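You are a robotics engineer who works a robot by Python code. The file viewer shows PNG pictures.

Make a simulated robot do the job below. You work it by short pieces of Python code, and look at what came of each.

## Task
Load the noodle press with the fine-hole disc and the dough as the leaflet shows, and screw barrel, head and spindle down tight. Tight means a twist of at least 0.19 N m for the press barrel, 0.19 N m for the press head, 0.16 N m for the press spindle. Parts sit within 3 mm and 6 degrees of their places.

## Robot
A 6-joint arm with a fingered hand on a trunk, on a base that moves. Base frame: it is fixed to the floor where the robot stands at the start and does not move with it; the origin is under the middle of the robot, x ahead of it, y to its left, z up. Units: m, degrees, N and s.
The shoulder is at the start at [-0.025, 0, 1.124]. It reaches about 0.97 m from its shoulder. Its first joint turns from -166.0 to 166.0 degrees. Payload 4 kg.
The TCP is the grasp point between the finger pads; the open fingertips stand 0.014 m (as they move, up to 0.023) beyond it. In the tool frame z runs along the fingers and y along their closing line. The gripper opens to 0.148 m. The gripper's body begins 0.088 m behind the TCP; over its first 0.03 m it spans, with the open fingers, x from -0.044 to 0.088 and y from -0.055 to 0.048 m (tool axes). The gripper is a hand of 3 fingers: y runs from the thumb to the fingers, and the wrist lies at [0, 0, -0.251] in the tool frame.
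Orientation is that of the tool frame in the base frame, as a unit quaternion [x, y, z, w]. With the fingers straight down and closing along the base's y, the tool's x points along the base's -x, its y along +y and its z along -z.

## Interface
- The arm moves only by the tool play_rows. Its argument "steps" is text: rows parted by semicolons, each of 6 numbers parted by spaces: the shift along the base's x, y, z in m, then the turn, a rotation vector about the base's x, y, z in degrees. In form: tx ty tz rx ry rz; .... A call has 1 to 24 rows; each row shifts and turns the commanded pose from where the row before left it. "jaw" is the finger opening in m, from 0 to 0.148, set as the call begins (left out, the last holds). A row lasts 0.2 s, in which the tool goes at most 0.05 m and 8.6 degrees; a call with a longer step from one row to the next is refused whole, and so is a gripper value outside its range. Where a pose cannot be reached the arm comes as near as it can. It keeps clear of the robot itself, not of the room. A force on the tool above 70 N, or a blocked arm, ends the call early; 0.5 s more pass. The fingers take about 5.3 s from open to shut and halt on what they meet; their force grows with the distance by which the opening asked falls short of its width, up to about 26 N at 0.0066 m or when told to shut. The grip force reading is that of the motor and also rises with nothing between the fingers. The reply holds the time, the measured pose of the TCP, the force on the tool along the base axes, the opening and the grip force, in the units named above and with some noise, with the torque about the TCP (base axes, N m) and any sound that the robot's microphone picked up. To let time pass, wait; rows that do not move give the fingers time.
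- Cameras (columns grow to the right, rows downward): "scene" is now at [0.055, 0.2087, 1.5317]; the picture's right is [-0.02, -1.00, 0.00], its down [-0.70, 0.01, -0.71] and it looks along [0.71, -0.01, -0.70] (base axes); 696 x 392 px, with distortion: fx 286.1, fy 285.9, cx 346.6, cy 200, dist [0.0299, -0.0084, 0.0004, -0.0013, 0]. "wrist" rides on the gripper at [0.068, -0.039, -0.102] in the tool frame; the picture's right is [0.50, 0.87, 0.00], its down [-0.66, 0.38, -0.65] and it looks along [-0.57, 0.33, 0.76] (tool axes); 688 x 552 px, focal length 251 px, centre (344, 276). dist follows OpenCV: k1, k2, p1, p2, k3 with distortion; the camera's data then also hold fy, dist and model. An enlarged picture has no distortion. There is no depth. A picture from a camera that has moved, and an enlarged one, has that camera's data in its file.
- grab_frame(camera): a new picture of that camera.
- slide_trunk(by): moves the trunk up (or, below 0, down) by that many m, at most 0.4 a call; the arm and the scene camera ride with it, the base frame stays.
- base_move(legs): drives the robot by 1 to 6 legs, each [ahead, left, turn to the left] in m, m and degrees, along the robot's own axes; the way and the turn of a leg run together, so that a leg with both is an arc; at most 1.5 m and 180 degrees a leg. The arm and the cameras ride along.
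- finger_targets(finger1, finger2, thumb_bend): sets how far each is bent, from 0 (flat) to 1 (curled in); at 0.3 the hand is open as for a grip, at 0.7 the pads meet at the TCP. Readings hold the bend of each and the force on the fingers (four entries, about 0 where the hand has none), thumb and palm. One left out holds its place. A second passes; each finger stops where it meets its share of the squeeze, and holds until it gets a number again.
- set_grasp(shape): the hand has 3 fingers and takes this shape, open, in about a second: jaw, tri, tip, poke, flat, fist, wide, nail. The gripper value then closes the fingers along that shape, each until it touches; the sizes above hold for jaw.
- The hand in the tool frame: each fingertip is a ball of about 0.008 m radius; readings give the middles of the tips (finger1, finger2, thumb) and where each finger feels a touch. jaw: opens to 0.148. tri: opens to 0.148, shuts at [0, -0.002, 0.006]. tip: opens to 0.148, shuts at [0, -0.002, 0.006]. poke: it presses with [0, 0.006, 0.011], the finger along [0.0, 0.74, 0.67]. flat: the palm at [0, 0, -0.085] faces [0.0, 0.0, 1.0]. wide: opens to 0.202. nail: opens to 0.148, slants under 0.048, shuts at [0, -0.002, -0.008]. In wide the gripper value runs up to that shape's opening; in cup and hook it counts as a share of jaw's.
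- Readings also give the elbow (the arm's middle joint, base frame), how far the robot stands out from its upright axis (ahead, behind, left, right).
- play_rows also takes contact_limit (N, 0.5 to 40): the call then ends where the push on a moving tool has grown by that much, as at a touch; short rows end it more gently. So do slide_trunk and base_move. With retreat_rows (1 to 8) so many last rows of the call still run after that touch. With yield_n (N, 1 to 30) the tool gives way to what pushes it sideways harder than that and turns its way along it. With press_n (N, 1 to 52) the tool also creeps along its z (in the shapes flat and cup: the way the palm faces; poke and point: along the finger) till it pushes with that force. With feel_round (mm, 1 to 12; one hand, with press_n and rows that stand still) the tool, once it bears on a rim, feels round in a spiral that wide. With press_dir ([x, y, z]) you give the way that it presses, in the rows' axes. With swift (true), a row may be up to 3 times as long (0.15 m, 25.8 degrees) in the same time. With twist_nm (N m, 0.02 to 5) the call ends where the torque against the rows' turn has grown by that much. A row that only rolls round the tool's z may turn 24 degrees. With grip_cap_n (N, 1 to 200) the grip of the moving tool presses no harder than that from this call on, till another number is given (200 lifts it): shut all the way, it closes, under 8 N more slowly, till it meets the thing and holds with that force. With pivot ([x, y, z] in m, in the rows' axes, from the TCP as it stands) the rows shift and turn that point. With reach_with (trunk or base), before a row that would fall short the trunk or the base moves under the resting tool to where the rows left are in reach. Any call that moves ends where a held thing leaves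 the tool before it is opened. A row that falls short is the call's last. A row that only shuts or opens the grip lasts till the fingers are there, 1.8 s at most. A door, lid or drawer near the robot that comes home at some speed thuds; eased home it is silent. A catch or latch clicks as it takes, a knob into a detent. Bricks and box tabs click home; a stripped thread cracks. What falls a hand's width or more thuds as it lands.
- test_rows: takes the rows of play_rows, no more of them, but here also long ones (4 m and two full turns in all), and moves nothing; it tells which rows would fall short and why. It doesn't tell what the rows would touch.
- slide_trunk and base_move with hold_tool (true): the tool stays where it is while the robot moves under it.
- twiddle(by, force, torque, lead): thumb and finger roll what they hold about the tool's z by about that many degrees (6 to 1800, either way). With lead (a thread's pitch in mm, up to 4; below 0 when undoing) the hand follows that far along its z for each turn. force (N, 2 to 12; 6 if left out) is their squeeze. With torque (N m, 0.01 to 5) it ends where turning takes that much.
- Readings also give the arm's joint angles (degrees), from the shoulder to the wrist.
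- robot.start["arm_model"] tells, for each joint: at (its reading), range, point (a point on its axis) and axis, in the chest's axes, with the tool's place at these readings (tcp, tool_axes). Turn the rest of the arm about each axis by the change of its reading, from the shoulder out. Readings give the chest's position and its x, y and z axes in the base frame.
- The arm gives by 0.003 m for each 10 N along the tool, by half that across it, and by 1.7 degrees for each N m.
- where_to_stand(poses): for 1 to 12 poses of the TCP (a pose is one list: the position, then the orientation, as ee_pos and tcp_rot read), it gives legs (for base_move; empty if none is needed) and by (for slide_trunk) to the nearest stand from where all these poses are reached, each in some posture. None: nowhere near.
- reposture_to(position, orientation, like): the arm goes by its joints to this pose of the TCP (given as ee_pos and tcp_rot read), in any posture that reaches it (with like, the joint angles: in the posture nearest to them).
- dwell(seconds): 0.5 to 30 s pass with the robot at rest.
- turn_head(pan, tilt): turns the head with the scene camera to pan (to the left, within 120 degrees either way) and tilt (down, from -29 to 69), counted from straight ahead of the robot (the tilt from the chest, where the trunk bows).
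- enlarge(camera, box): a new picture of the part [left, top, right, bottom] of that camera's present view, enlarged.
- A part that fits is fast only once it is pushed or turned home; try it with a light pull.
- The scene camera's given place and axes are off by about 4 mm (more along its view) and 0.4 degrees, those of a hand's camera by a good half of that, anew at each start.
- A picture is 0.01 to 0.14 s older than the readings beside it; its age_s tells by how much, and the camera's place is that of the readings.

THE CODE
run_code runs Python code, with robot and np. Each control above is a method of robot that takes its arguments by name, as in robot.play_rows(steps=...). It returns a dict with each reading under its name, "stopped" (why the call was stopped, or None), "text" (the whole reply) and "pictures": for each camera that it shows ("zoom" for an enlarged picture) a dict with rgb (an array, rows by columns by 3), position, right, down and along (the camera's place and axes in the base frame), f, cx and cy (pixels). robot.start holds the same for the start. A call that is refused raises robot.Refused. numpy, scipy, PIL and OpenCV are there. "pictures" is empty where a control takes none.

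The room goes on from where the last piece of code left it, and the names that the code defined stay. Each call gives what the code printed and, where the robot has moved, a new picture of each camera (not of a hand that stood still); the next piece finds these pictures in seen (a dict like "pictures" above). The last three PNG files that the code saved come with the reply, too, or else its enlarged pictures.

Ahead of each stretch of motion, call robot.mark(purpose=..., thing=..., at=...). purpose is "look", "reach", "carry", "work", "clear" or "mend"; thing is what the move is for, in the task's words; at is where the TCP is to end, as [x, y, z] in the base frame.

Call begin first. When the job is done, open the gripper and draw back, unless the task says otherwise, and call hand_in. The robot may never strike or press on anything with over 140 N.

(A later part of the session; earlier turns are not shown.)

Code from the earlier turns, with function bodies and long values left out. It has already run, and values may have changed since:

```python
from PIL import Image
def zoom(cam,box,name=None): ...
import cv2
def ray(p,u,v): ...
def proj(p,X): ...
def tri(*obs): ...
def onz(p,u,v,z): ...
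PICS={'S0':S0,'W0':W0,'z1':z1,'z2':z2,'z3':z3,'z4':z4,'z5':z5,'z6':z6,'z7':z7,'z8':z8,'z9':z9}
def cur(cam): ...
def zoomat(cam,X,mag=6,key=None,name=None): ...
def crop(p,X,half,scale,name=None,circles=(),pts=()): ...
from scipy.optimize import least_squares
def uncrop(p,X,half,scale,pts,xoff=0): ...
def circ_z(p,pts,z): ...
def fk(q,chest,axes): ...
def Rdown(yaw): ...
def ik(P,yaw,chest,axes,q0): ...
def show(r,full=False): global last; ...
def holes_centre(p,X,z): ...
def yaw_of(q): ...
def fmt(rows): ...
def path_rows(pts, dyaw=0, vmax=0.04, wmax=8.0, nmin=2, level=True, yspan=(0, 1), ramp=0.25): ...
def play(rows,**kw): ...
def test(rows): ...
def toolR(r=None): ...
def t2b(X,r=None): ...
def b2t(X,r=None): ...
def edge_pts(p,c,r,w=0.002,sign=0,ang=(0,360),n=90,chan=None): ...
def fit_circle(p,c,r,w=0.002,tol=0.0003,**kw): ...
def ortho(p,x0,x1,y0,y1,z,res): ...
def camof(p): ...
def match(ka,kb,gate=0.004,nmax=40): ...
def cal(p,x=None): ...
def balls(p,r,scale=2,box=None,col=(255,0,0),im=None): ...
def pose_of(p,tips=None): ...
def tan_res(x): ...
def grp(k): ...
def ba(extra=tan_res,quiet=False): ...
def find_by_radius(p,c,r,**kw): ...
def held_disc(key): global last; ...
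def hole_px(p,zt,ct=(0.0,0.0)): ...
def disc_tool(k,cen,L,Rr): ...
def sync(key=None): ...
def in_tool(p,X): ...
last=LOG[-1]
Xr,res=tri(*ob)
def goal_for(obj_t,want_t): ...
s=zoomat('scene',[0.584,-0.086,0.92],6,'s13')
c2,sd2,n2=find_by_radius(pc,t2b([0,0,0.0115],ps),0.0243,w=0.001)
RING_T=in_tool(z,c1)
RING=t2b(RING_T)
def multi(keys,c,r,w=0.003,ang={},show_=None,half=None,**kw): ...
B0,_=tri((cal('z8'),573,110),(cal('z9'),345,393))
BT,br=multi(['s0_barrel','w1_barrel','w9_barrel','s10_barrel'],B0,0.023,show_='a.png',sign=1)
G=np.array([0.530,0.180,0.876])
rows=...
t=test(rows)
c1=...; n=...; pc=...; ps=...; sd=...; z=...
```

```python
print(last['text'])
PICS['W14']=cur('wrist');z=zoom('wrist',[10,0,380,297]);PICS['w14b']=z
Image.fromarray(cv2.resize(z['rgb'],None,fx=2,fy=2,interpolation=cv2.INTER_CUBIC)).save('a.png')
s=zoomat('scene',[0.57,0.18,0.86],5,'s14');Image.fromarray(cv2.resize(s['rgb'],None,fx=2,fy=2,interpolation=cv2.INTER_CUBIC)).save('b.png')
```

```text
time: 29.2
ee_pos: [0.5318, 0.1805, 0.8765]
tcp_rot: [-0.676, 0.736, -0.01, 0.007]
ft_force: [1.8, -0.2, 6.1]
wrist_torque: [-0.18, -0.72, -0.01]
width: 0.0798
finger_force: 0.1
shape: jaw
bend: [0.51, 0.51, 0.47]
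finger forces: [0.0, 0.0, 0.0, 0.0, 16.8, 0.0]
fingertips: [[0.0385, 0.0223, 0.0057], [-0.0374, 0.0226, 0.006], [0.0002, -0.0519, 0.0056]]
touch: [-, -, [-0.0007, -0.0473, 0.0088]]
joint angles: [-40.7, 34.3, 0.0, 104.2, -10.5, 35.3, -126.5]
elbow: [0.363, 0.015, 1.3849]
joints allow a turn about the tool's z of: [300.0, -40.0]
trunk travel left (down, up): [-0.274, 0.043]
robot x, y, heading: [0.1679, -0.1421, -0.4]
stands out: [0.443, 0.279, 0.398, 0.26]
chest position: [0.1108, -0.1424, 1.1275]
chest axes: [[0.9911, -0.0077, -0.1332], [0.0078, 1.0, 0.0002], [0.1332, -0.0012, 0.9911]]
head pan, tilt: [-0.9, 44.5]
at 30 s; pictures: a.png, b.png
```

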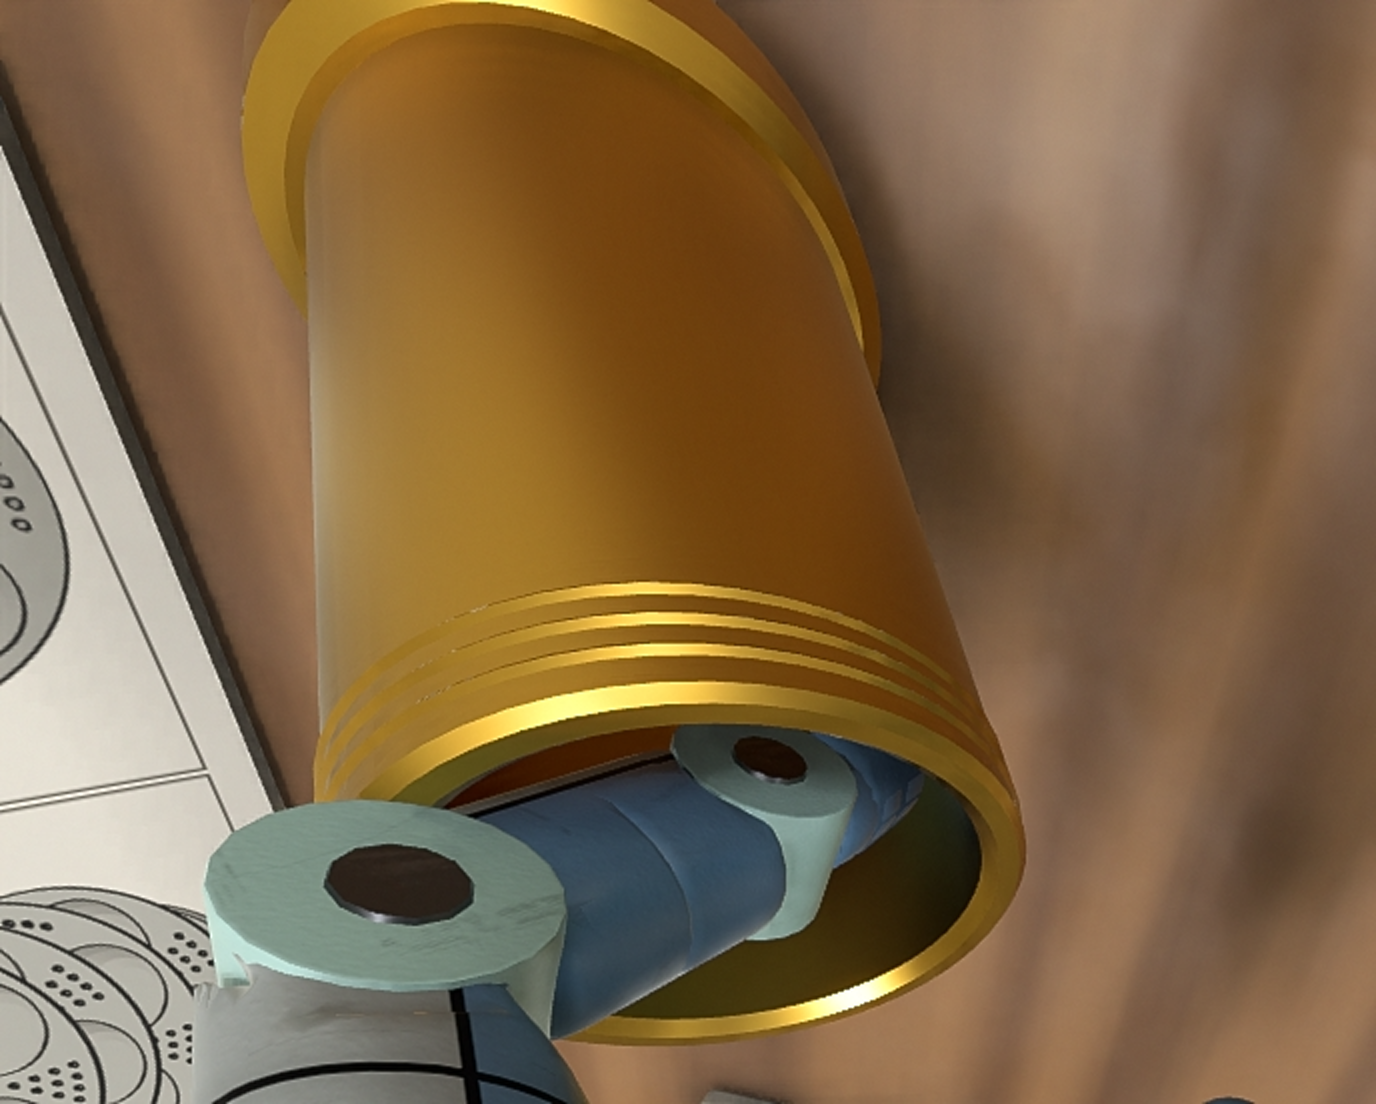

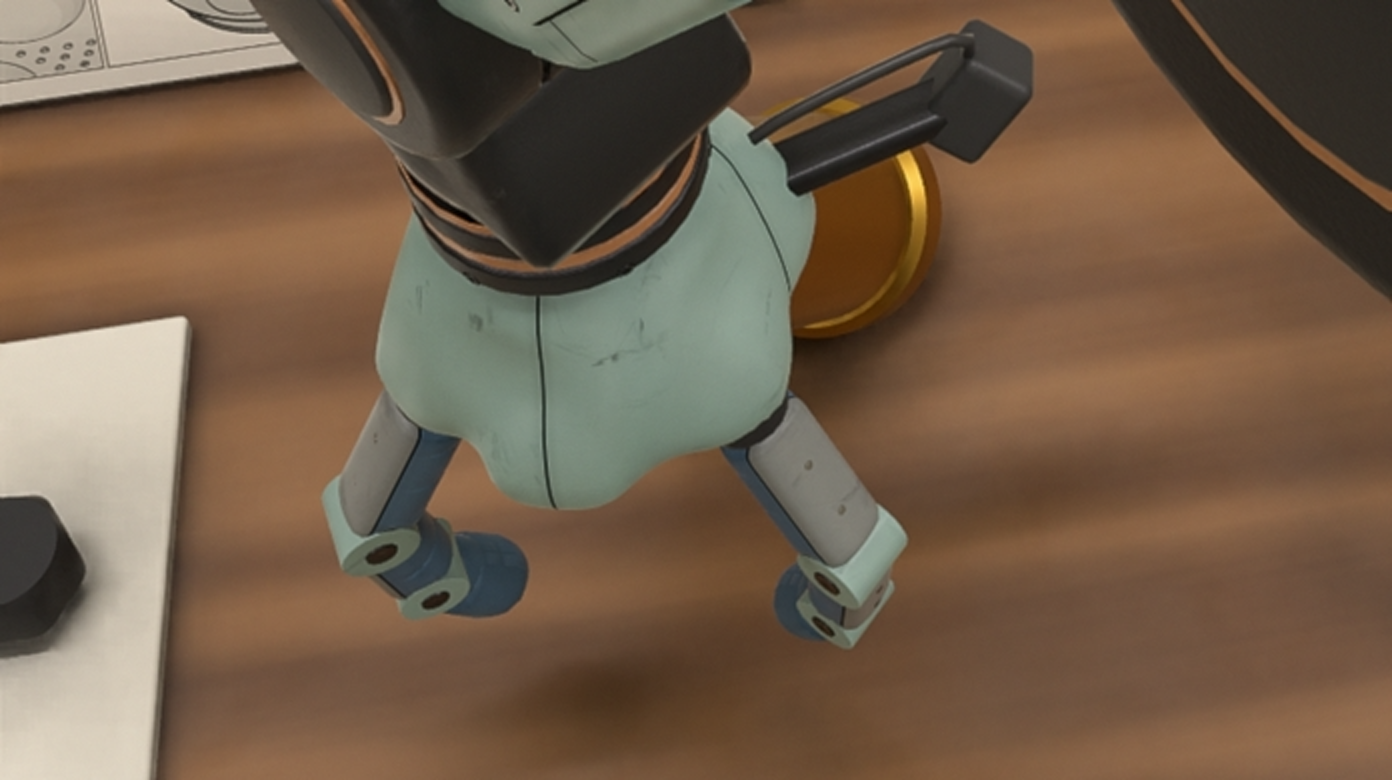

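```python
def axis_from(a): v=np.array([a[0],a[1],1.0]);return v/np.linalg.norm(v)
def circ_res(p,pts,c,n,r):
    out=[]
    for u,v in pts:
        o,d=ray(p,u,v);X=o+d*((c-o)@n)/(d@n);out.append(np.linalg.norm(X-c)-r)
    return out
def side_res(p,pts,c,n,r):
    out=[]
    for u,v in pts:
        o,d=ray(p,u,v);m=np.cross(d,n);out.append(abs((c-o)@m)/np.linalg.norm(m)-r)
    return out
h=lambda L:[((u+.5)/2-.5,(v+.5)/2-.5) for u,v in L]
pw=cal('w14b');psn=cal('s14')
def f(x):
    c=x[:3];n=axis_from(x[3:5])
    return np.r_[circ_res(pw,h([(690,682),(500,714),(900,723),(1025,860),(950,975),(700,1045),(370,795)]),c-0.001*n,n,0.0276),
      circ_res(pw,h([(242,130),(290,3),(600,8),(750,115),(840,260),(275,260)]),c-x[5]*n,n,0.032),
      side_res(pw,h([(307,250),(319,700),(880,390),(975,690)]),c,n,0.0272),
      0.5*np.array(circ_res(psn,h([(941,215),(900,300),(820,338)]),c-0.1015*n,n,0.032))]*1000
s=least_squares(f,[0.59,0.175,0.905,-0.2,0,0.089]);c=s.x[:3];n=axis_from(s.x[3:5])
print(s.x,s.fun.round(2));print('top',c,'axis',n,'tilt',np.degrees(np.arccos(n[2])),'bottom',c-0.1015*n,'lowest',(c-0.1015*n)[2]-0.032*np.hypot(n[0],n[1]))
ps=pose_of('w14b');print(ps,'top in tool',b2t(c,ps),n@toolR(ps))
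W=cal('W14')
for nm,(u,v),off in [('thumb dip',(216,204),0.0095),('thumb pip',(117,237),0.0105)]:
    o,d=ray(W,u,v);ot=b2t(o,ps);dt=d@toolR(ps);print(nm,ot+dt*(off-ot[0])/dt[0])
print('tip',t2b(last['fingertips'][2]))
```

```text
[ 0.579   0.1626  0.9276 -0.0441  0.4683  0.0276] [ -0.49  -7.97   4.61   2.22  -9.38  -1.36 -10.16   4.44   5.74   4.83
   2.67  -1.94   2.26   4.59  -6.48 -21.61 -15.85   6.19  -3.66   3.66]
top [0.579  0.1626 0.9276] axis [-0.0399  0.4238  0.9049] tilt 25.19153313426871 bottom [0.5831 0.1196 0.8358] lowest 0.822131837968704
{'ee_pos': array([0.5322, 0.18  , 0.8788]), 'tcp_rot': array([-0.6753,  0.7374, -0.0119,  0.0076]), 'fingertips': None} top in tool [ 0.0135 -0.0495 -0.0474] [-0.4143  0.0517 -0.9087]
thumb dip [ 0.0095 -0.0544 -0.0174]
thumb pip [ 0.0105 -0.0652 -0.0488]
tip [0.5836 0.1759 0.8722]
at 30 s; pictures: none, as the robot has not moved
```

```python
print({k:v for k,v in PICS['w14b'].items() if k!='rgb'})
best=None;rng=np.random.default_rng(1)
for i in range(40):
    x0=np.r_[np.array([0.595,0.17,0.905])+rng.normal(0,0.01,3),rng.normal(0,0.3,2)]
    s=least_squares(lambda x:f(np.r_[x,0.089]),x0)
    if best is None or s.cost<best.cost:best=s
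s=best;c=s.x[:3];n=axis_from(s.x[3:5])
print(s.x,s.fun.round(2));print('top',c,'axis',n,'tilt',np.degrees(np.arccos(n[2])),'bottom',c-0.1015*n,'lowest',(c-0.1015*n)[2]-0.032*np.hypot(n[0],n[1]))
print('top in tool',b2t(c,ps),n@toolR(ps))
def draw3(p,items,scale=2):
    im=cv2.resize(p['rgb'],None,fx=scale,fy=scale,interpolation=cv2.INTER_CUBIC)
    for c_,n_,r_ in items:
        e1=np.cross(n_,[1,0.1,0]);e1/=np.linalg.norm(e1);e2=np.cross(n_,e1)
        for t in np.linspace(0,6.283,60):
            q=(proj(p,c_+r_*(np.cos(t)*e1+np.sin(t)*e2))[0]+.5)*scale-.5;cv2.circle(im,(int(round(q[0])),int(round(q[1]))),2,(255,0,0),-1)
    return im
Image.fromarray(draw3(pw,[(c,n,0.0275),(c-0.089*n,n,0.032),(c-0.1015*n,n,0.032)],1.3)).save('a.png')
```

```text
{'position': array([0.5626, 0.1094, 0.9825]), 'right': array([-0.9063, -0.4221, -0.0217]), 'down': array([-0.337 ,  0.6904,  0.6402]), 'along': array([-0.2552,  0.5874, -0.7679]), 'f': 466.9, 'cx': 620.9, 'cy': 513.0, 'age_s': 0.024}
[ 0.5825  0.1778  0.9064 -0.664   0.3022] [ 0.17  0.14 -0.52 -0.18  0.85 -0.67 -0.19  0.17  1.12 -0.4  -1.   -2.23
 -1.14  0.3   0.48  1.67  0.39  1.23  0.32  0.93]
top [0.5825 0.1778 0.9064] axis [-0.5364  0.2441  0.8079] tilt 36.11128976495637 bottom [0.637  0.153  0.8244] lowest 0.8055205149724288
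top in tool [-0.0021 -0.0511 -0.0262] [-0.1922  0.533  -0.824 ]
at 30 s; pictures: a.png
```

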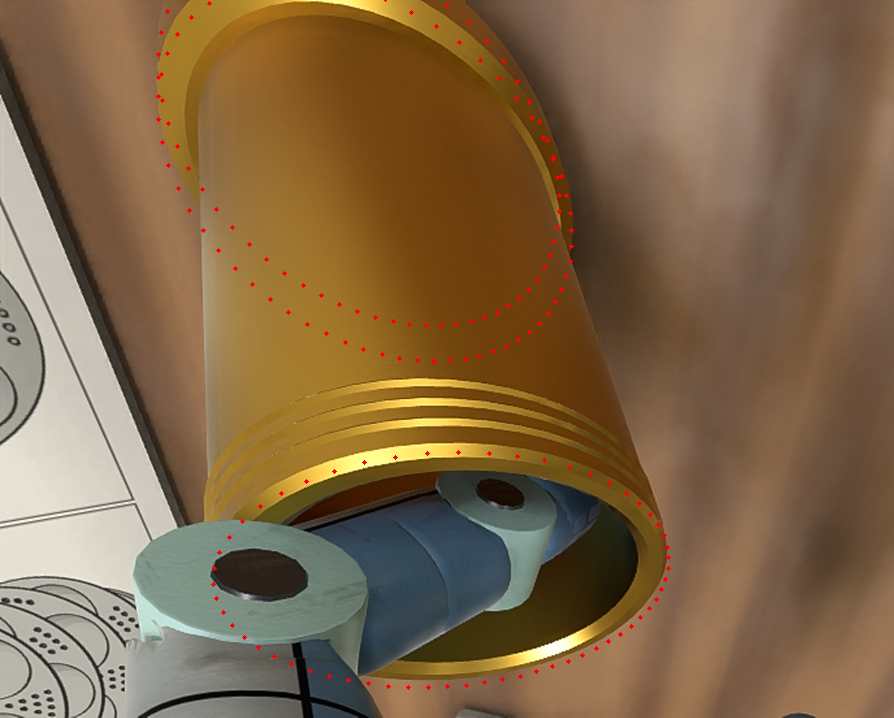

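```python
u=np.array([0.925,-0.38,0])
robot.mark(purpose='mend',thing='press barrel',at=[0.593,0.155,0.893])
rows=[np.r_[u*a+[0,0,b],0,0,0] for a,b in [(0.001,0.002),(0.002,0.004),(0.004,0.005),(0.005,0.004),(0.006,0.002),(0.006,0.0015),(0.005,0.0005),(0.003,0)]]
r=play(rows)
z=zoom('wrist',[10,0,380,297],'a.png');PICS['w15']=z
s=zoomat('scene',[0.60,0.17,0.86],5,'s15','b.png')
```

```text
time: 31.6 | ee_pos: [0.5605, 0.168, 0.8949] | tcp_rot: [-0.676, 0.737, -0.001, 0.0] | ft_force: [0.6, -0.2, 0.4] | wrist_torque: [0.01, -0.02, -0.02] | width: 0.0714 | finger_force: 0.0 | finger forces: [0.0, 0.0, 0.0, 0.1, 0.0, 0.0] | fingertips: [[0.0385, 0.0223, 0.0057], [-0.0374, 0.0226, 0.006], [0.0003, -0.044, 0.0061]] | joint angles: [-37.4, 34.0, 0.0, 100.1, -7.6, 40.0, -132.4] | joints allow a turn about the tool's z of: [300.0, -40.0]
at 32 s; pictures: scene, wrist, a.png, b.png
```

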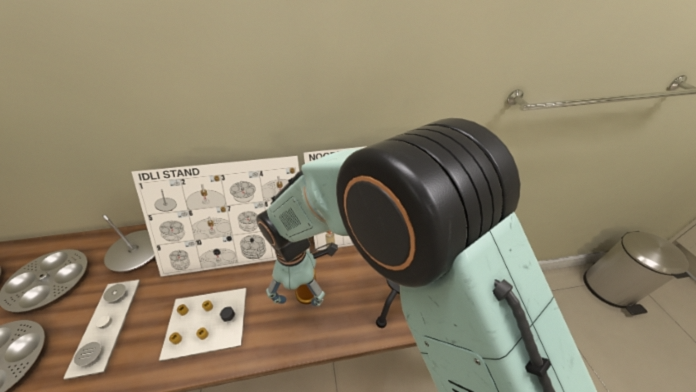

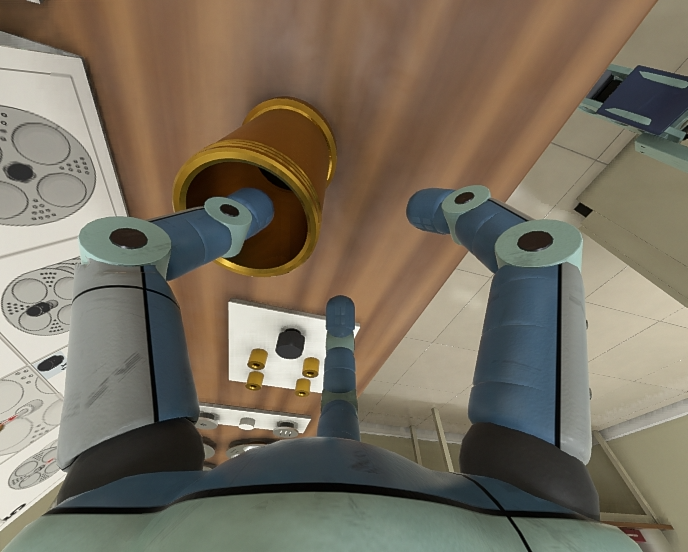

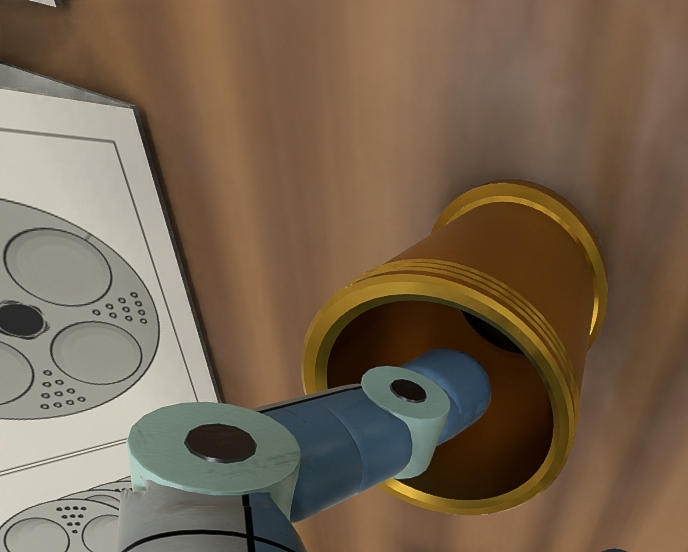

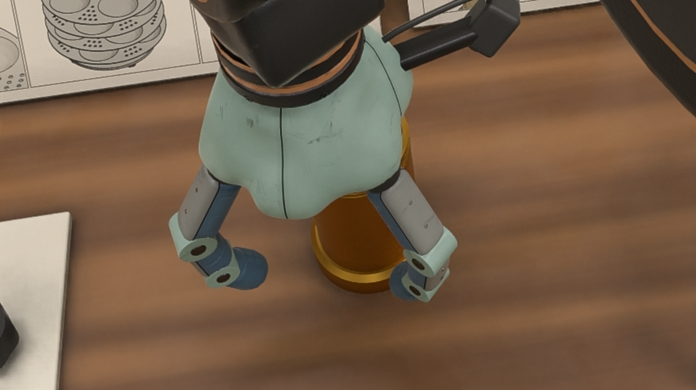

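```python
pc=cal('w15');c0,r0,_=circ_z(pc,[(304,370),(400,277),(572,420),(470,514),(520,325)],0.9036);print(c0,r0)
c1,sd,n=find_by_radius(pc,c0,0.0271,w=0.0015,sign=-1);bt=in_tool(PICS['w15'],c1);Bn=t2b(bt);print(c1,sd,n,bt,Bn)
print('bottom',circ_z(pc,[(433,230),(515,180),(607,290),(590,345)],0.812))
assert abs(c1[2]-0.9036)<0.003
robot.mark(purpose='mend',thing='press barrel',at=[float(Bn[0]),float(Bn[1]),0.935])
p0=np.array(last['ee_pos'])
rows=path_rows([p0+[0,0,0.025],p0+[0,0,0.052],[Bn[0],Bn[1],0.947],[Bn[0],Bn[1],0.935]],vmax=0.015)
print((p0+np.cumsum(rows[:,:3],0)).round(3))
r=play(rows,jaw=0.075)
z=zoomat('wrist',Bn,2.6,'w16');pc=cal(z);ps=pose_of(z)
c1,sd,n=find_by_radius(pc,Bn,0.0271,w=0.003,sign=-1);bt=in_tool(z,c1);print(c1,bt,sd,n)
crop(pc,c1,280,1.6,'a.png',circles=[(c1,0.0271),(c1-[0,0,0.1015],0.032)]);
```

```text
[0.602  0.1625 0.9036] 0.02776
[0.6015 0.1597 0.9075] 0.0001 62 [ 0.0042 -0.043  -0.0127] [0.603  0.1602 0.9077]
bottom (array([0.6019, 0.1605, 0.812 ]), np.float64(0.03229), 0.00015)
Traceback (most recent call last):
  File "code38", line 4, in <module>
    assert abs(c1[2]-0.9036)<0.003
           ^^^^^^^^^^^^^^^^^^^^^^^
AssertionError
at 32 s; pictures: none, as the robot has not moved
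```

```python
Bn=np.array([0.603,0.1618,0.905])
robot.mark(purpose='mend',thing='press barrel',at=[float(Bn[0]),float(Bn[1]),0.937])
p0=np.array(last['ee_pos'])
rows=path_rows([p0+[0,0,0.028],p0+[0,0,0.054],[Bn[0],Bn[1],0.949],[Bn[0],Bn[1],0.937]],vmax=0.015)
print((p0+np.cumsum(rows[:,:3],0)).round(3))
r=play(rows,jaw=0.075)
z=zoomat('wrist',Bn,2.6,'w16');pc=cal(z);ps=pose_of(z)
for zz in (0.903,0.905,0.907):
    c1,r1,sd,n=fit_circle(pc,[Bn[0],Bn[1],zz],0.0273,w=0.003,sign=-1);print(c1,r1,in_tool(z,c1),sd,n)
c1,r1,sd,n=fit_circle(pc,Bn,0.0273,w=0.003,sign=-1)
crop(pc,c1-[0,0,0.03],230,2.4,'a.png',circles=[(c1,r1),(c1-[0,0,0.103],0.032)]);
```

```text
[[0.56  0.168 0.898]
 [0.56  0.168 0.908]
 [0.56  0.168 0.922]
 [0.561 0.168 0.936]
 [0.568 0.167 0.947]
 [0.582 0.165 0.949]
 [0.596 0.163 0.947]
 [0.603 0.162 0.94 ]
 [0.603 0.162 0.937]]
time: 33.6 | ee_pos: [0.6032, 0.1606, 0.9362] | tcp_rot: [-0.676, 0.737, -0.001, 0.0] | ft_force: [0.7, -0.1, -0.2] | wrist_torque: [0.0, 0.01, -0.02] | width: 0.0744 | finger_force: 0.1 | finger forces: [0.0, 0.1, 0.2, 0.1, 0.1, 0.0] | fingertips: [[0.0394, 0.0233, 0.0059], [-0.0388, 0.0219, 0.0054], [0.0005, -0.0451, 0.0064]] | joint angles: [-34.6, 33.3, 0.0, 92.1, -6.1, 48.4, -137.0] | joints allow a turn about the tool's z of: [310.0, -30.0]
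[0.603  0.1605 0.903 ] 0.0279 [-0.0007 -0.0007  0.0337] 0.00013 52
[0.6034 0.1596 0.905 ] 0.02753 [ 0.0003 -0.0012  0.0317] 0.00013 53
[0.6038 0.1585 0.907 ] 0.02712 [ 0.0012 -0.0017  0.0297] 0.00013 54
at 34 s; pictures: scene, wrist, a.png
```

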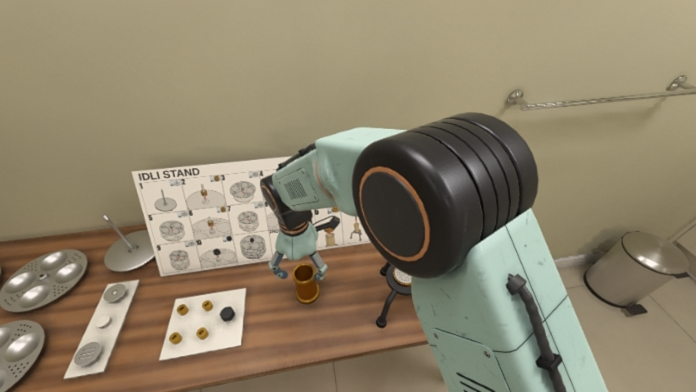

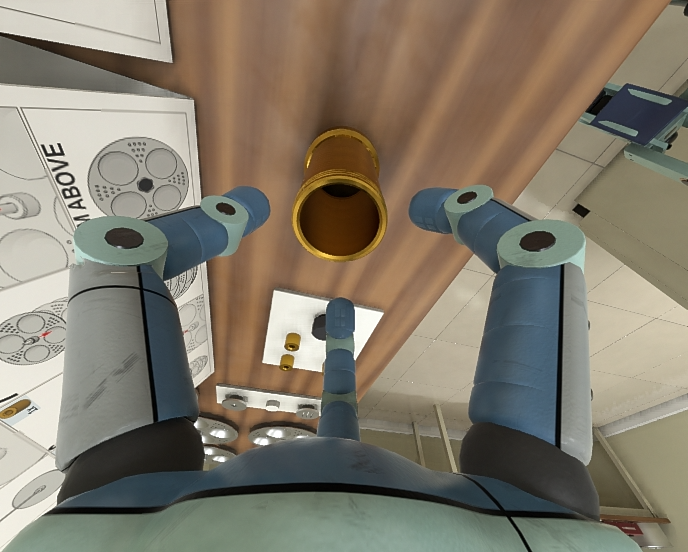

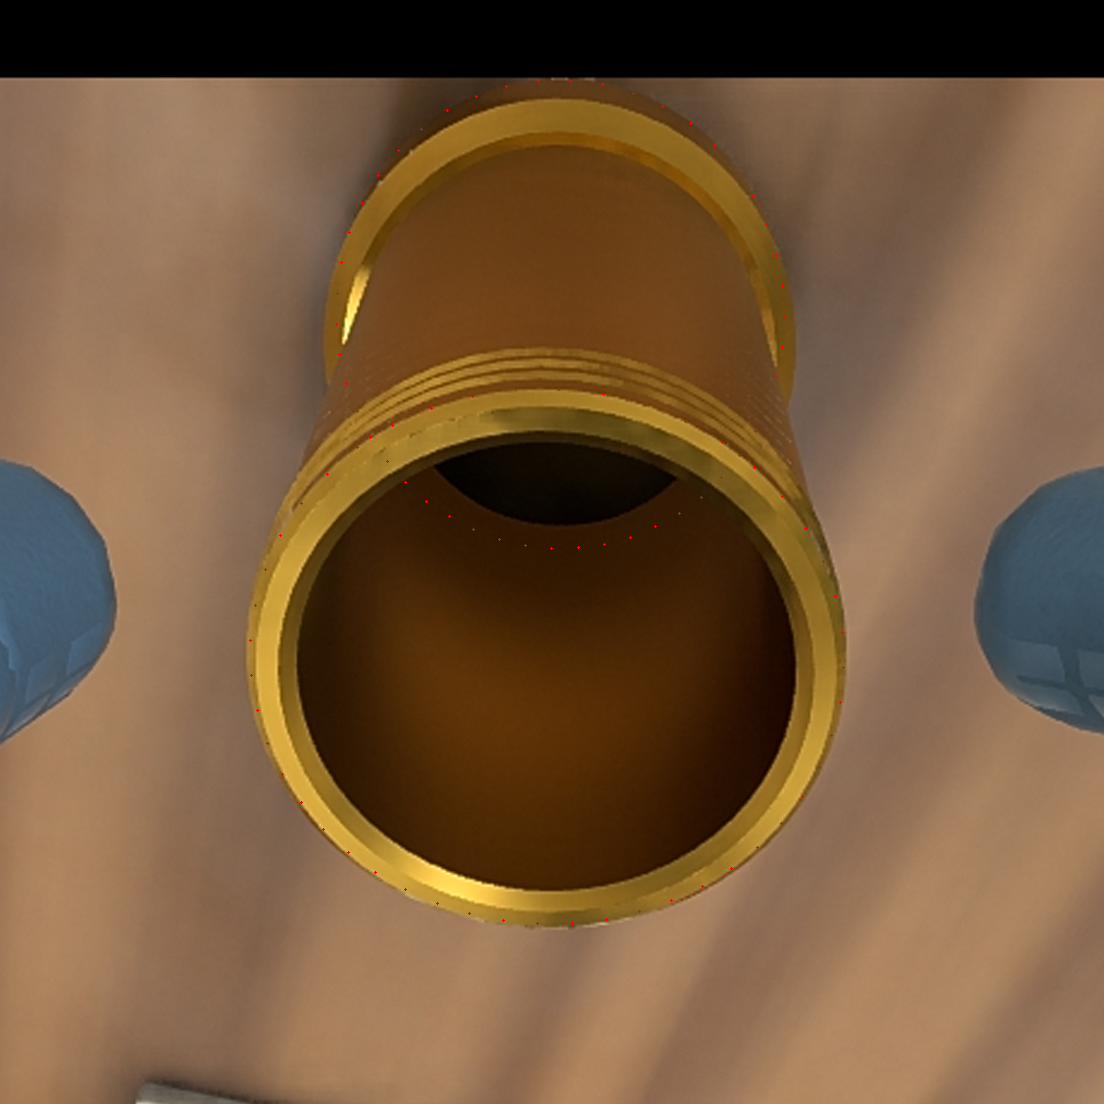

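```python
G=goal_for([0.0,-0.001,0.0323],[0.0002,-0.0002,-0.028])
robot.mark(purpose='reach',thing='press barrel',at=G.tolist())
r=play(path_rows([G],vmax=0.016),jaw=0.066)
def barrel_in_tool(key,ztop,name='a.png',c0=(0,0)):
    z=zoom('wrist',[170,95,514,371]);PICS[key]=z;pc=cal(z);ps=pose_of(z);y=yaw_of(ps['tcp_rot'])
    ca,r1,sd,n=fit_circle(pc,t2b([c0[0],c0[1],ztop+0.0015],ps),0.023,w=0.0025,sign=1,ang=(y-80,y+140));print('bore',in_tool(z,ca),r1,sd,n)
    cb,r2,sd,n=fit_circle(pc,t2b([c0[0],c0[1],ztop+0.091],ps),0.032,w=0.002,sign=-1,ang=(y+125,y+295));print('skirt',in_tool(z,cb),r2,sd,n)
    crop(pc,(344,276),276,2,name,circles=[(ca,r1),(cb,r2)]);return z
barrel_in_tool('w17',-0.028);
```

```text
time: 35.1 | ee_pos: [0.6028, 0.1627, 0.876] | tcp_rot: [-0.676, 0.737, -0.002, 0.0] | ft_force: [-0.2, 0.3, 0.0] | wrist_torque: [0.01, 0.0, 0.0] | width: 0.0672 | finger_force: 0.0 | finger forces: [0.0, 0.0, 0.1, 0.0, 0.0, 0.0] | fingertips: [[0.0359, 0.0213, 0.0058], [-0.0351, 0.0205, 0.006], [0.0004, -0.0403, 0.0061]] | joint angles: [-34.2, 39.2, 0.0, 92.6, -6.8, 42.0, -136.5] | joints allow a turn about the tool's z of: [310.0, -30.0]
bore [-0.0004  0.0003 -0.0265] 0.02366 5e-05 90
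skirt [0.0001 0.0002 0.063 ] 0.03253 6e-05 81
at 35 s; pictures: scene, wrist, a.png
```

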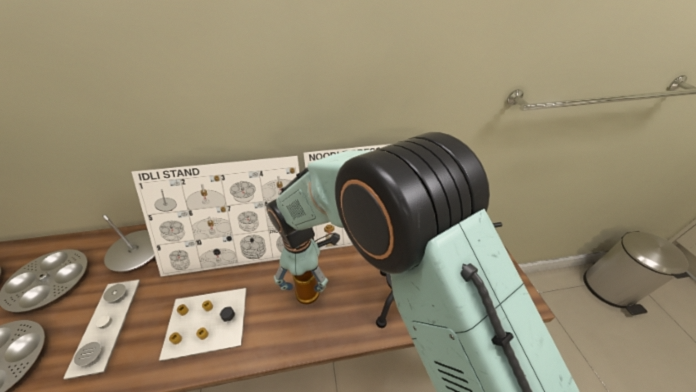

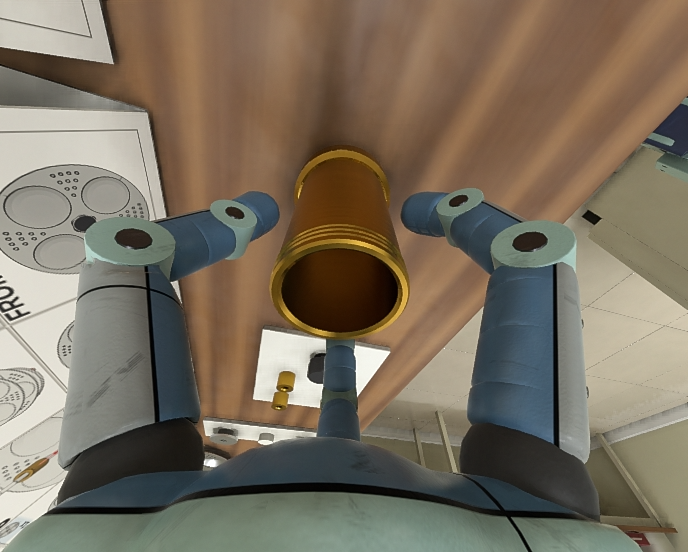

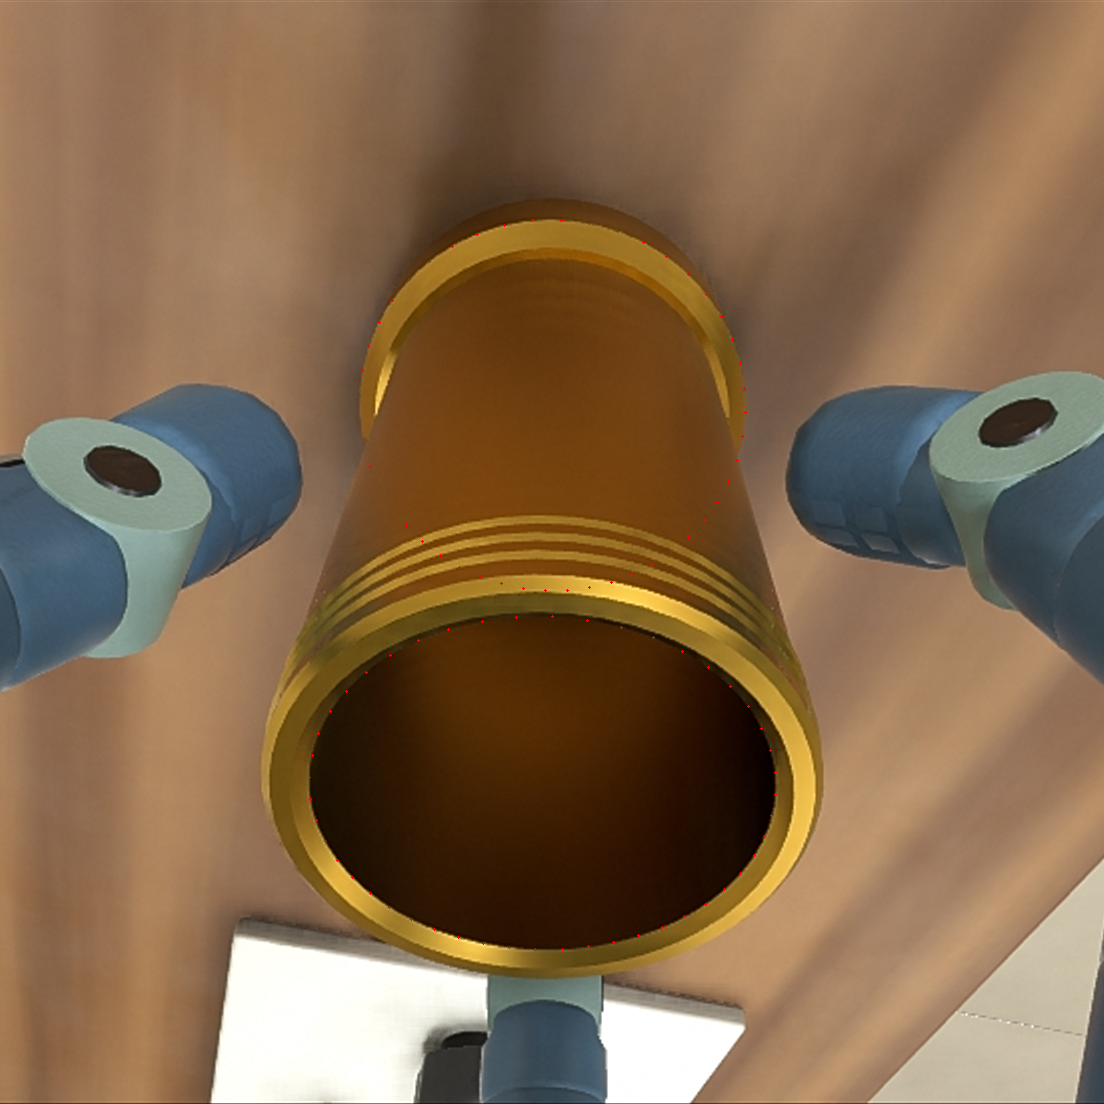

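```python
r=play([[0,0,0,0,0,0]],jaw=0,grip_cap_n=12)
barrel_in_tool('w18',-0.028,None)
assert min(r['finger forces'][0],r['finger forces'][1],r['finger forces'][4])>1
robot.mark(purpose='carry',thing='press barrel',at=[float(RING[0]),float(RING[1]),0.992])
p0=np.array(last['ee_pos'])
rows=path_rows([p0+[0,0,0.05],[p0[0]-0.002,p0[1]-0.02,1.035],[RING[0],RING[1],1.035],[RING[0],RING[1],1.018]],vmax=0.032,ramp=0.3)
print((p0+np.cumsum(rows[:,:3],0)).round(3))
r=play(rows)
z=barrel_in_tool('w19',-0.028)
s=zoomat('scene',[0.584,-0.086,0.94],6,'s19');crop(cal(s),Xr+[0,0,0.02],130,4,'b.png');
```

```text
time: 36.4 | ee_pos: [0.6026, 0.1628, 0.8762] | tcp_rot: [-0.676, 0.737, -0.001, 0.0] | ft_force: [-0.8, -0.1, 0.6] | mean force: [0.01, 0.05, 0.48] | wrist_torque: [-0.03, -0.06, 0.01] | width: 0.0521 | finger_force: 12.2 | finger forces: [9.9, 9.6, 0.1, 0.0, 9.6, 0.1] | fingertips: [[0.03, 0.0177, 0.0046], [-0.0286, 0.0154, 0.0049], [0.0007, -0.0329, 0.0063]] | touch: [[0.0251, 0.0142, 0.0047], [-0.0244, 0.0136, 0.0055], [-0.0003, -0.0276, 0.0061]] | joint angles: [-34.2, 39.2, 0.0, 92.7, -6.8, 41.9, -136.4] | joints allow a turn about the tool's z of: [310.0, -30.0]
bore [-0.      0.     -0.0265] 0.02359 5e-05 90
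skirt [0.0005 0.0001 0.063 ] 0.03243 5e-05 82
[[ 0.603  0.163  0.879]
 [ 0.603  0.163  0.888]
 [ 0.603  0.162  0.904]
 [ 0.602  0.161  0.925]
 [ 0.602  0.157  0.952]
 [ 0.602  0.152  0.983]
 [ 0.6    0.136  1.009]
 [ 0.598  0.109  1.024]
 [ 0.596  0.079  1.032]
 [ 0.594  0.048  1.035]
 [ 0.592  0.017  1.035]
 [ 0.59  -0.014  1.034]
 [ 0.588 -0.042  1.033]
 [ 0.586 -0.063  1.03 ]
 [ 0.585 -0.078  1.026]
 [ 0.585 -0.085  1.021]
 [ 0.585 -0.086  1.018]]
time: 40.1 | ee_pos: [0.5853, -0.0871, 1.0165] | tcp_rot: [-0.675, 0.738, 0.001, -0.001] | ft_force: [-0.6, 0.2, -3.5] | wrist_torque: [0.03, -0.02, -0.01] | width: 0.0519 | finger_force: 12.3 | finger forces: [9.9, 9.8, 0.0, 0.0, 9.8, 0.1] | fingertips: [[0.03, 0.0177, 0.0046], [-0.0276, 0.0164, 0.0063], [0.0007, -0.0329, 0.0063]] | touch: [[0.0249, 0.0129, 0.0048], [-0.0245, 0.0133, 0.0059], [-0.0009, -0.0286, 0.0062]] | joint angles: [-7.9, 11.9, 0.0, 111.2, -1.3, 49.5, -166.7] | joints allow a turn about the tool's z of: [340.0, 0.0]
bore [ 0.0002 -0.0002 -0.0265] 0.02348 7e-05 89
skirt [0.0008 0.     0.063 ] 0.03237 5e-05 88
at 40 s; pictures: scene, wrist, a.png, b.png
```

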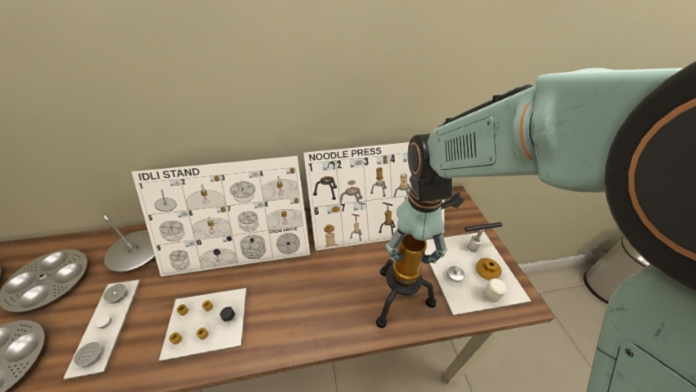

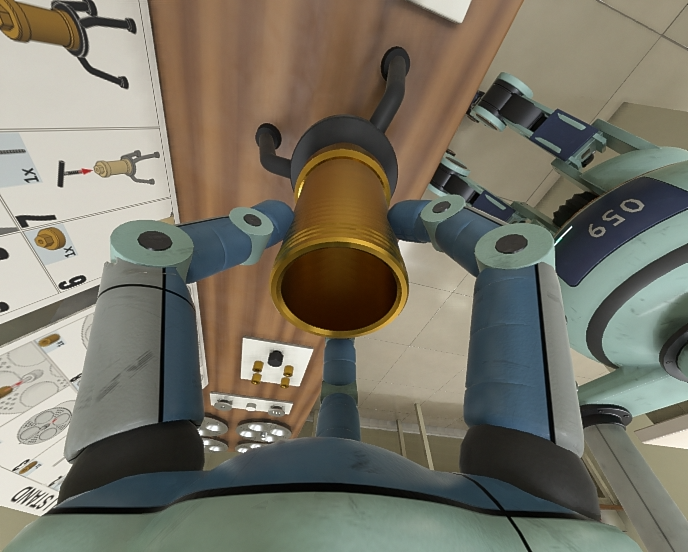

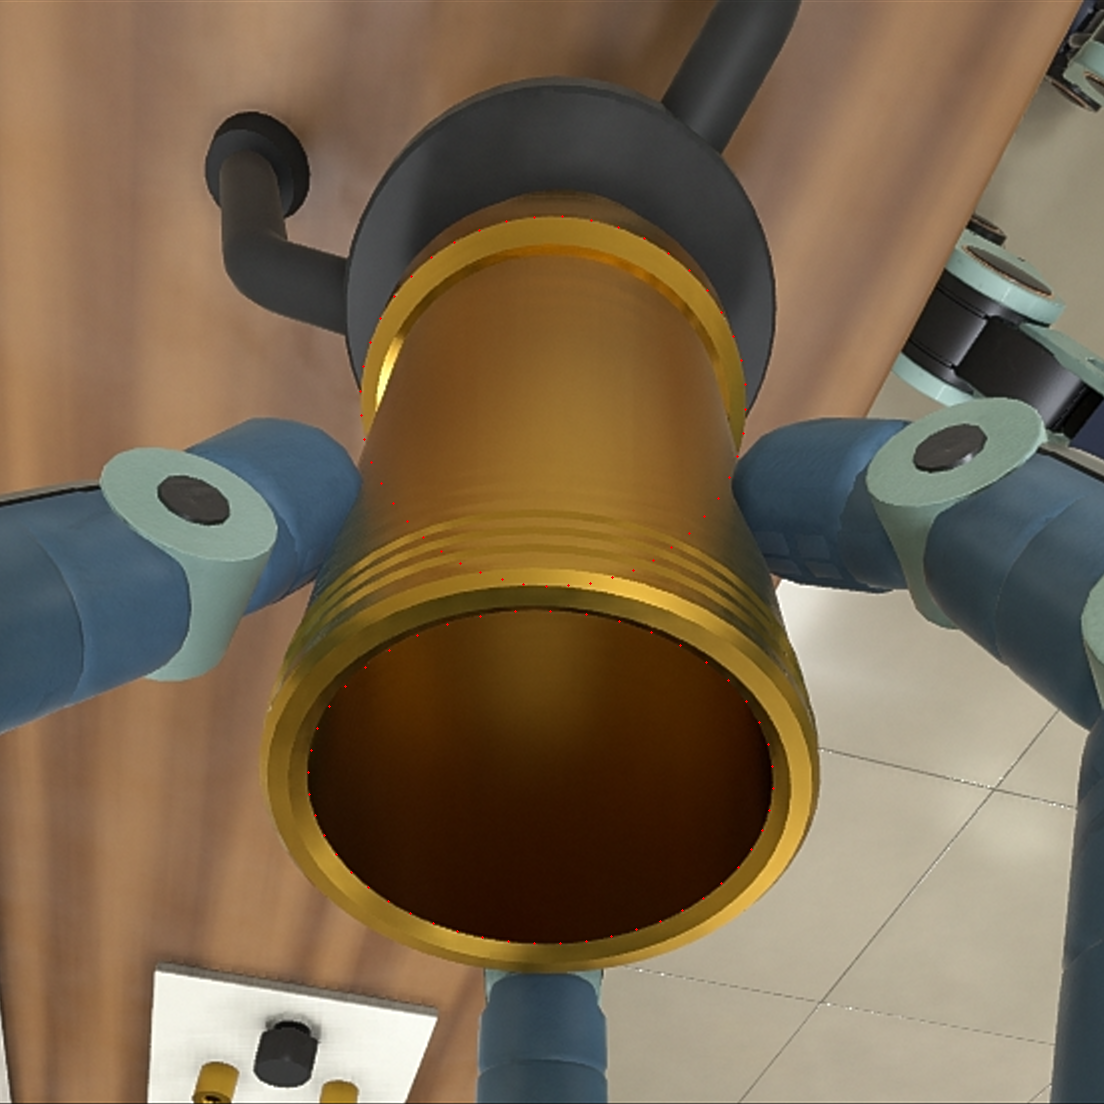

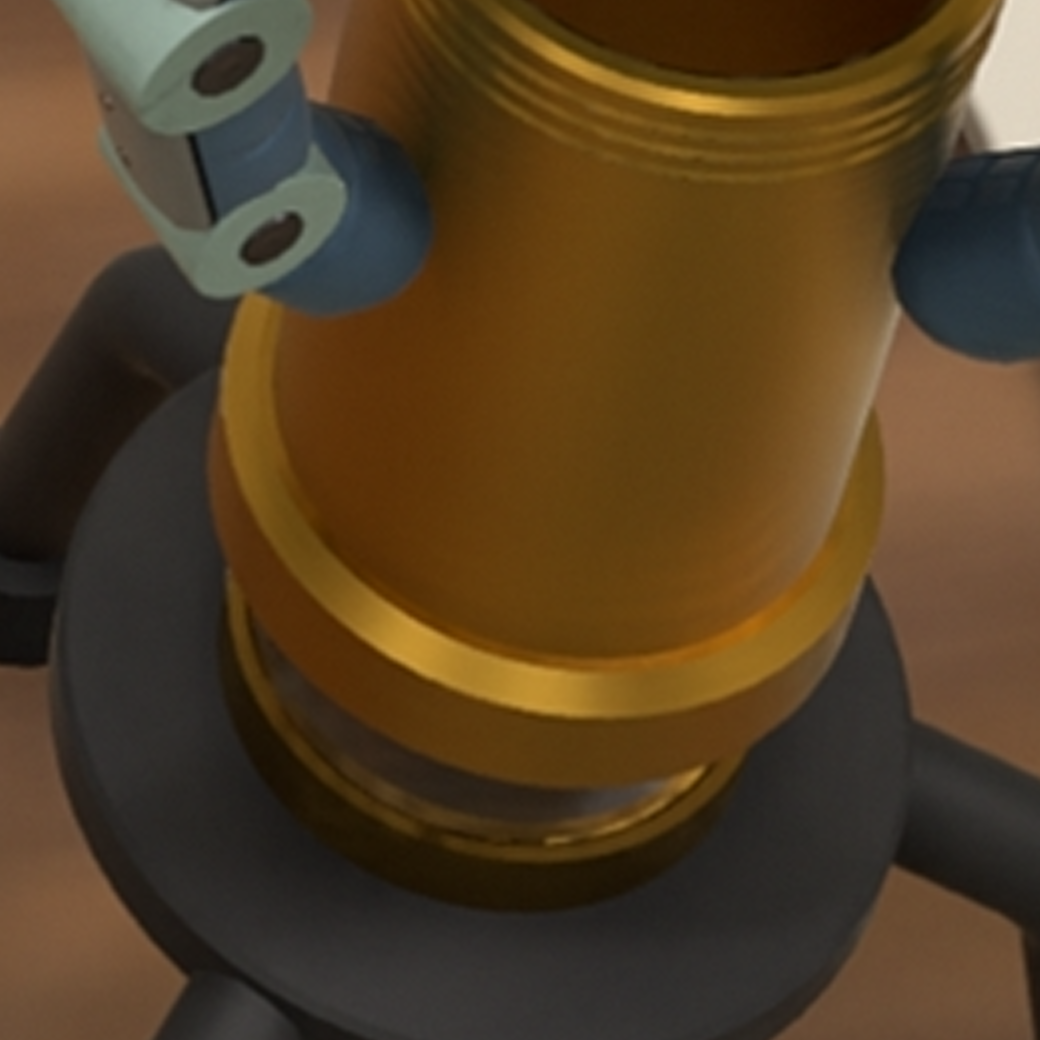

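```python
pc=cal('w19');ps=pose_of('w19');y=85
pl=fit_circle(pc,[0.584,-0.086,0.908],0.0445,w=0.002,sign=1,ang=(y+110,y+310));print('plate',pl,in_tool(PICS['w19'],pl[0]))
pl13=fit_circle(cal('w13'),t2b(RING_T+[0,0,0.0113],pose_of('w13')),0.0445,w=0.002,sign=1,ang=(9+110,9+310));print('plate13',pl13,in_tool(PICS['w13'],pl13[0]),RING_T)
sc=cal('s19')
rg=fit_circle(cal('s13'),[0.5835,-0.0865,0.9185],0.0277,w=0.0012,sign=-1,ang=(60,250));print('ring s13',rg)
rg2=fit_circle(sc,rg[0],0.0277,w=0.0008,sign=-1,ang=(90,190));print('ring s19',rg2)
sk=fit_circle(sc,[0.584,-0.087,0.9185+(1.0165-0.063-0.9202)],0.0322,w=0.002,sign=-1,ang=(70,245));print('skirt',sk)
print(PICS['s13']['position'],PICS['s19']['position'],ps)
```

```text
plate (array([ 0.5833, -0.0873,  0.908 ]), 0.04427, 0.0001, 65) [-0.0006  0.0018  0.1102]
plate13 (array([ 0.5821, -0.088 ,  0.9084]), 0.04257, 0.00013, 48) [ 0.003  -0.0017  0.025 ] [-0.0001  0.0002  0.0137]
ring s13 (array([ 0.5833, -0.0866,  0.9185]), 0.02747, 0.00019, 83)
ring s19 (array([ 0.5839, -0.0868,  0.9185]), 0.02771, 0.00012, 88)
skirt (array([ 0.5857, -0.0878,  0.9518]), 0.03286, 0.00011, 83)
[0.2229 0.066  1.5317] [0.2231 0.0661 1.5317] {'ee_pos': array([ 0.5854, -0.0878,  1.0182]), 'tcp_rot': array([-0.6756,  0.7373,  0.0003, -0.0012]), 'fingertips': None}
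at 40 s; pictures: none, as the robot has not moved
```

```python
r=play([[-0.0005,0.0006,-0.003,0,0,0],[-0.0007,0.0008,-0.007,0,0,0],[0,0,-0.005,0,0,0],[0,0,-0.002,0,0,0]])
z=barrel_in_tool('w20',-0.028)
pc=cal(z);pl=fit_circle(pc,[0.584,-0.086,0.908],0.0445,w=0.002,sign=1,ang=(y+110,y+310));print('plate',pl,in_tool(z,pl[0]))
s=zoomat('scene',[0.584,-0.086,0.94],6,'s20');sc=cal(s)
sk=fit_circle(sc,[0.584,-0.087,0.9185+(r['ee_pos'][2]-0.063-0.9202)],0.0325,w=0.002,sign=-1,ang=(70,245));print('skirt',sk)
crop(sc,Xr+[0,0,0.02],130,4,'b.png');
```

```text
time: 41.2 | ee_pos: [0.5844, -0.0857, 1.0009] | tcp_rot: [-0.675, 0.738, 0.001, -0.001] | ft_force: [0.6, 0.7, -4.1] | wrist_torque: [-0.01, 0.02, 0.0] | width: 0.0519 | finger_force: 12.4 | finger forces: [9.9, 9.7, 0.1, 0.0, 9.8, 0.0] | fingertips: [[0.03, 0.0177, 0.0046], [-0.0276, 0.0164, 0.0063], [0.0007, -0.0329, 0.0063]] | touch: [[0.025, 0.0138, 0.0053], [-0.0241, 0.0132, 0.0056], [0.0001, -0.0278, 0.0055]] | joint angles: [-8.1, 13.2, 0.0, 112.5, -1.5, 46.8, -166.4] | joints allow a turn about the tool's z of: [340.0, 0.0]
bore [ 0.0002 -0.0002 -0.0265] 0.02348 8e-05 90
skirt [0.0008 0.     0.063 ] 0.03234 6e-05 90
plate (array([ 0.5818, -0.0859,  0.908 ]), 0.04442, 0.0001, 68) [0.0004 0.0007 0.0938]
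skirt (array([ 0.5836, -0.0862,  0.9362]), 0.03265, 8e-05, 89)
at 41 s; pictures: scene, wrist, a.png, b.png
```

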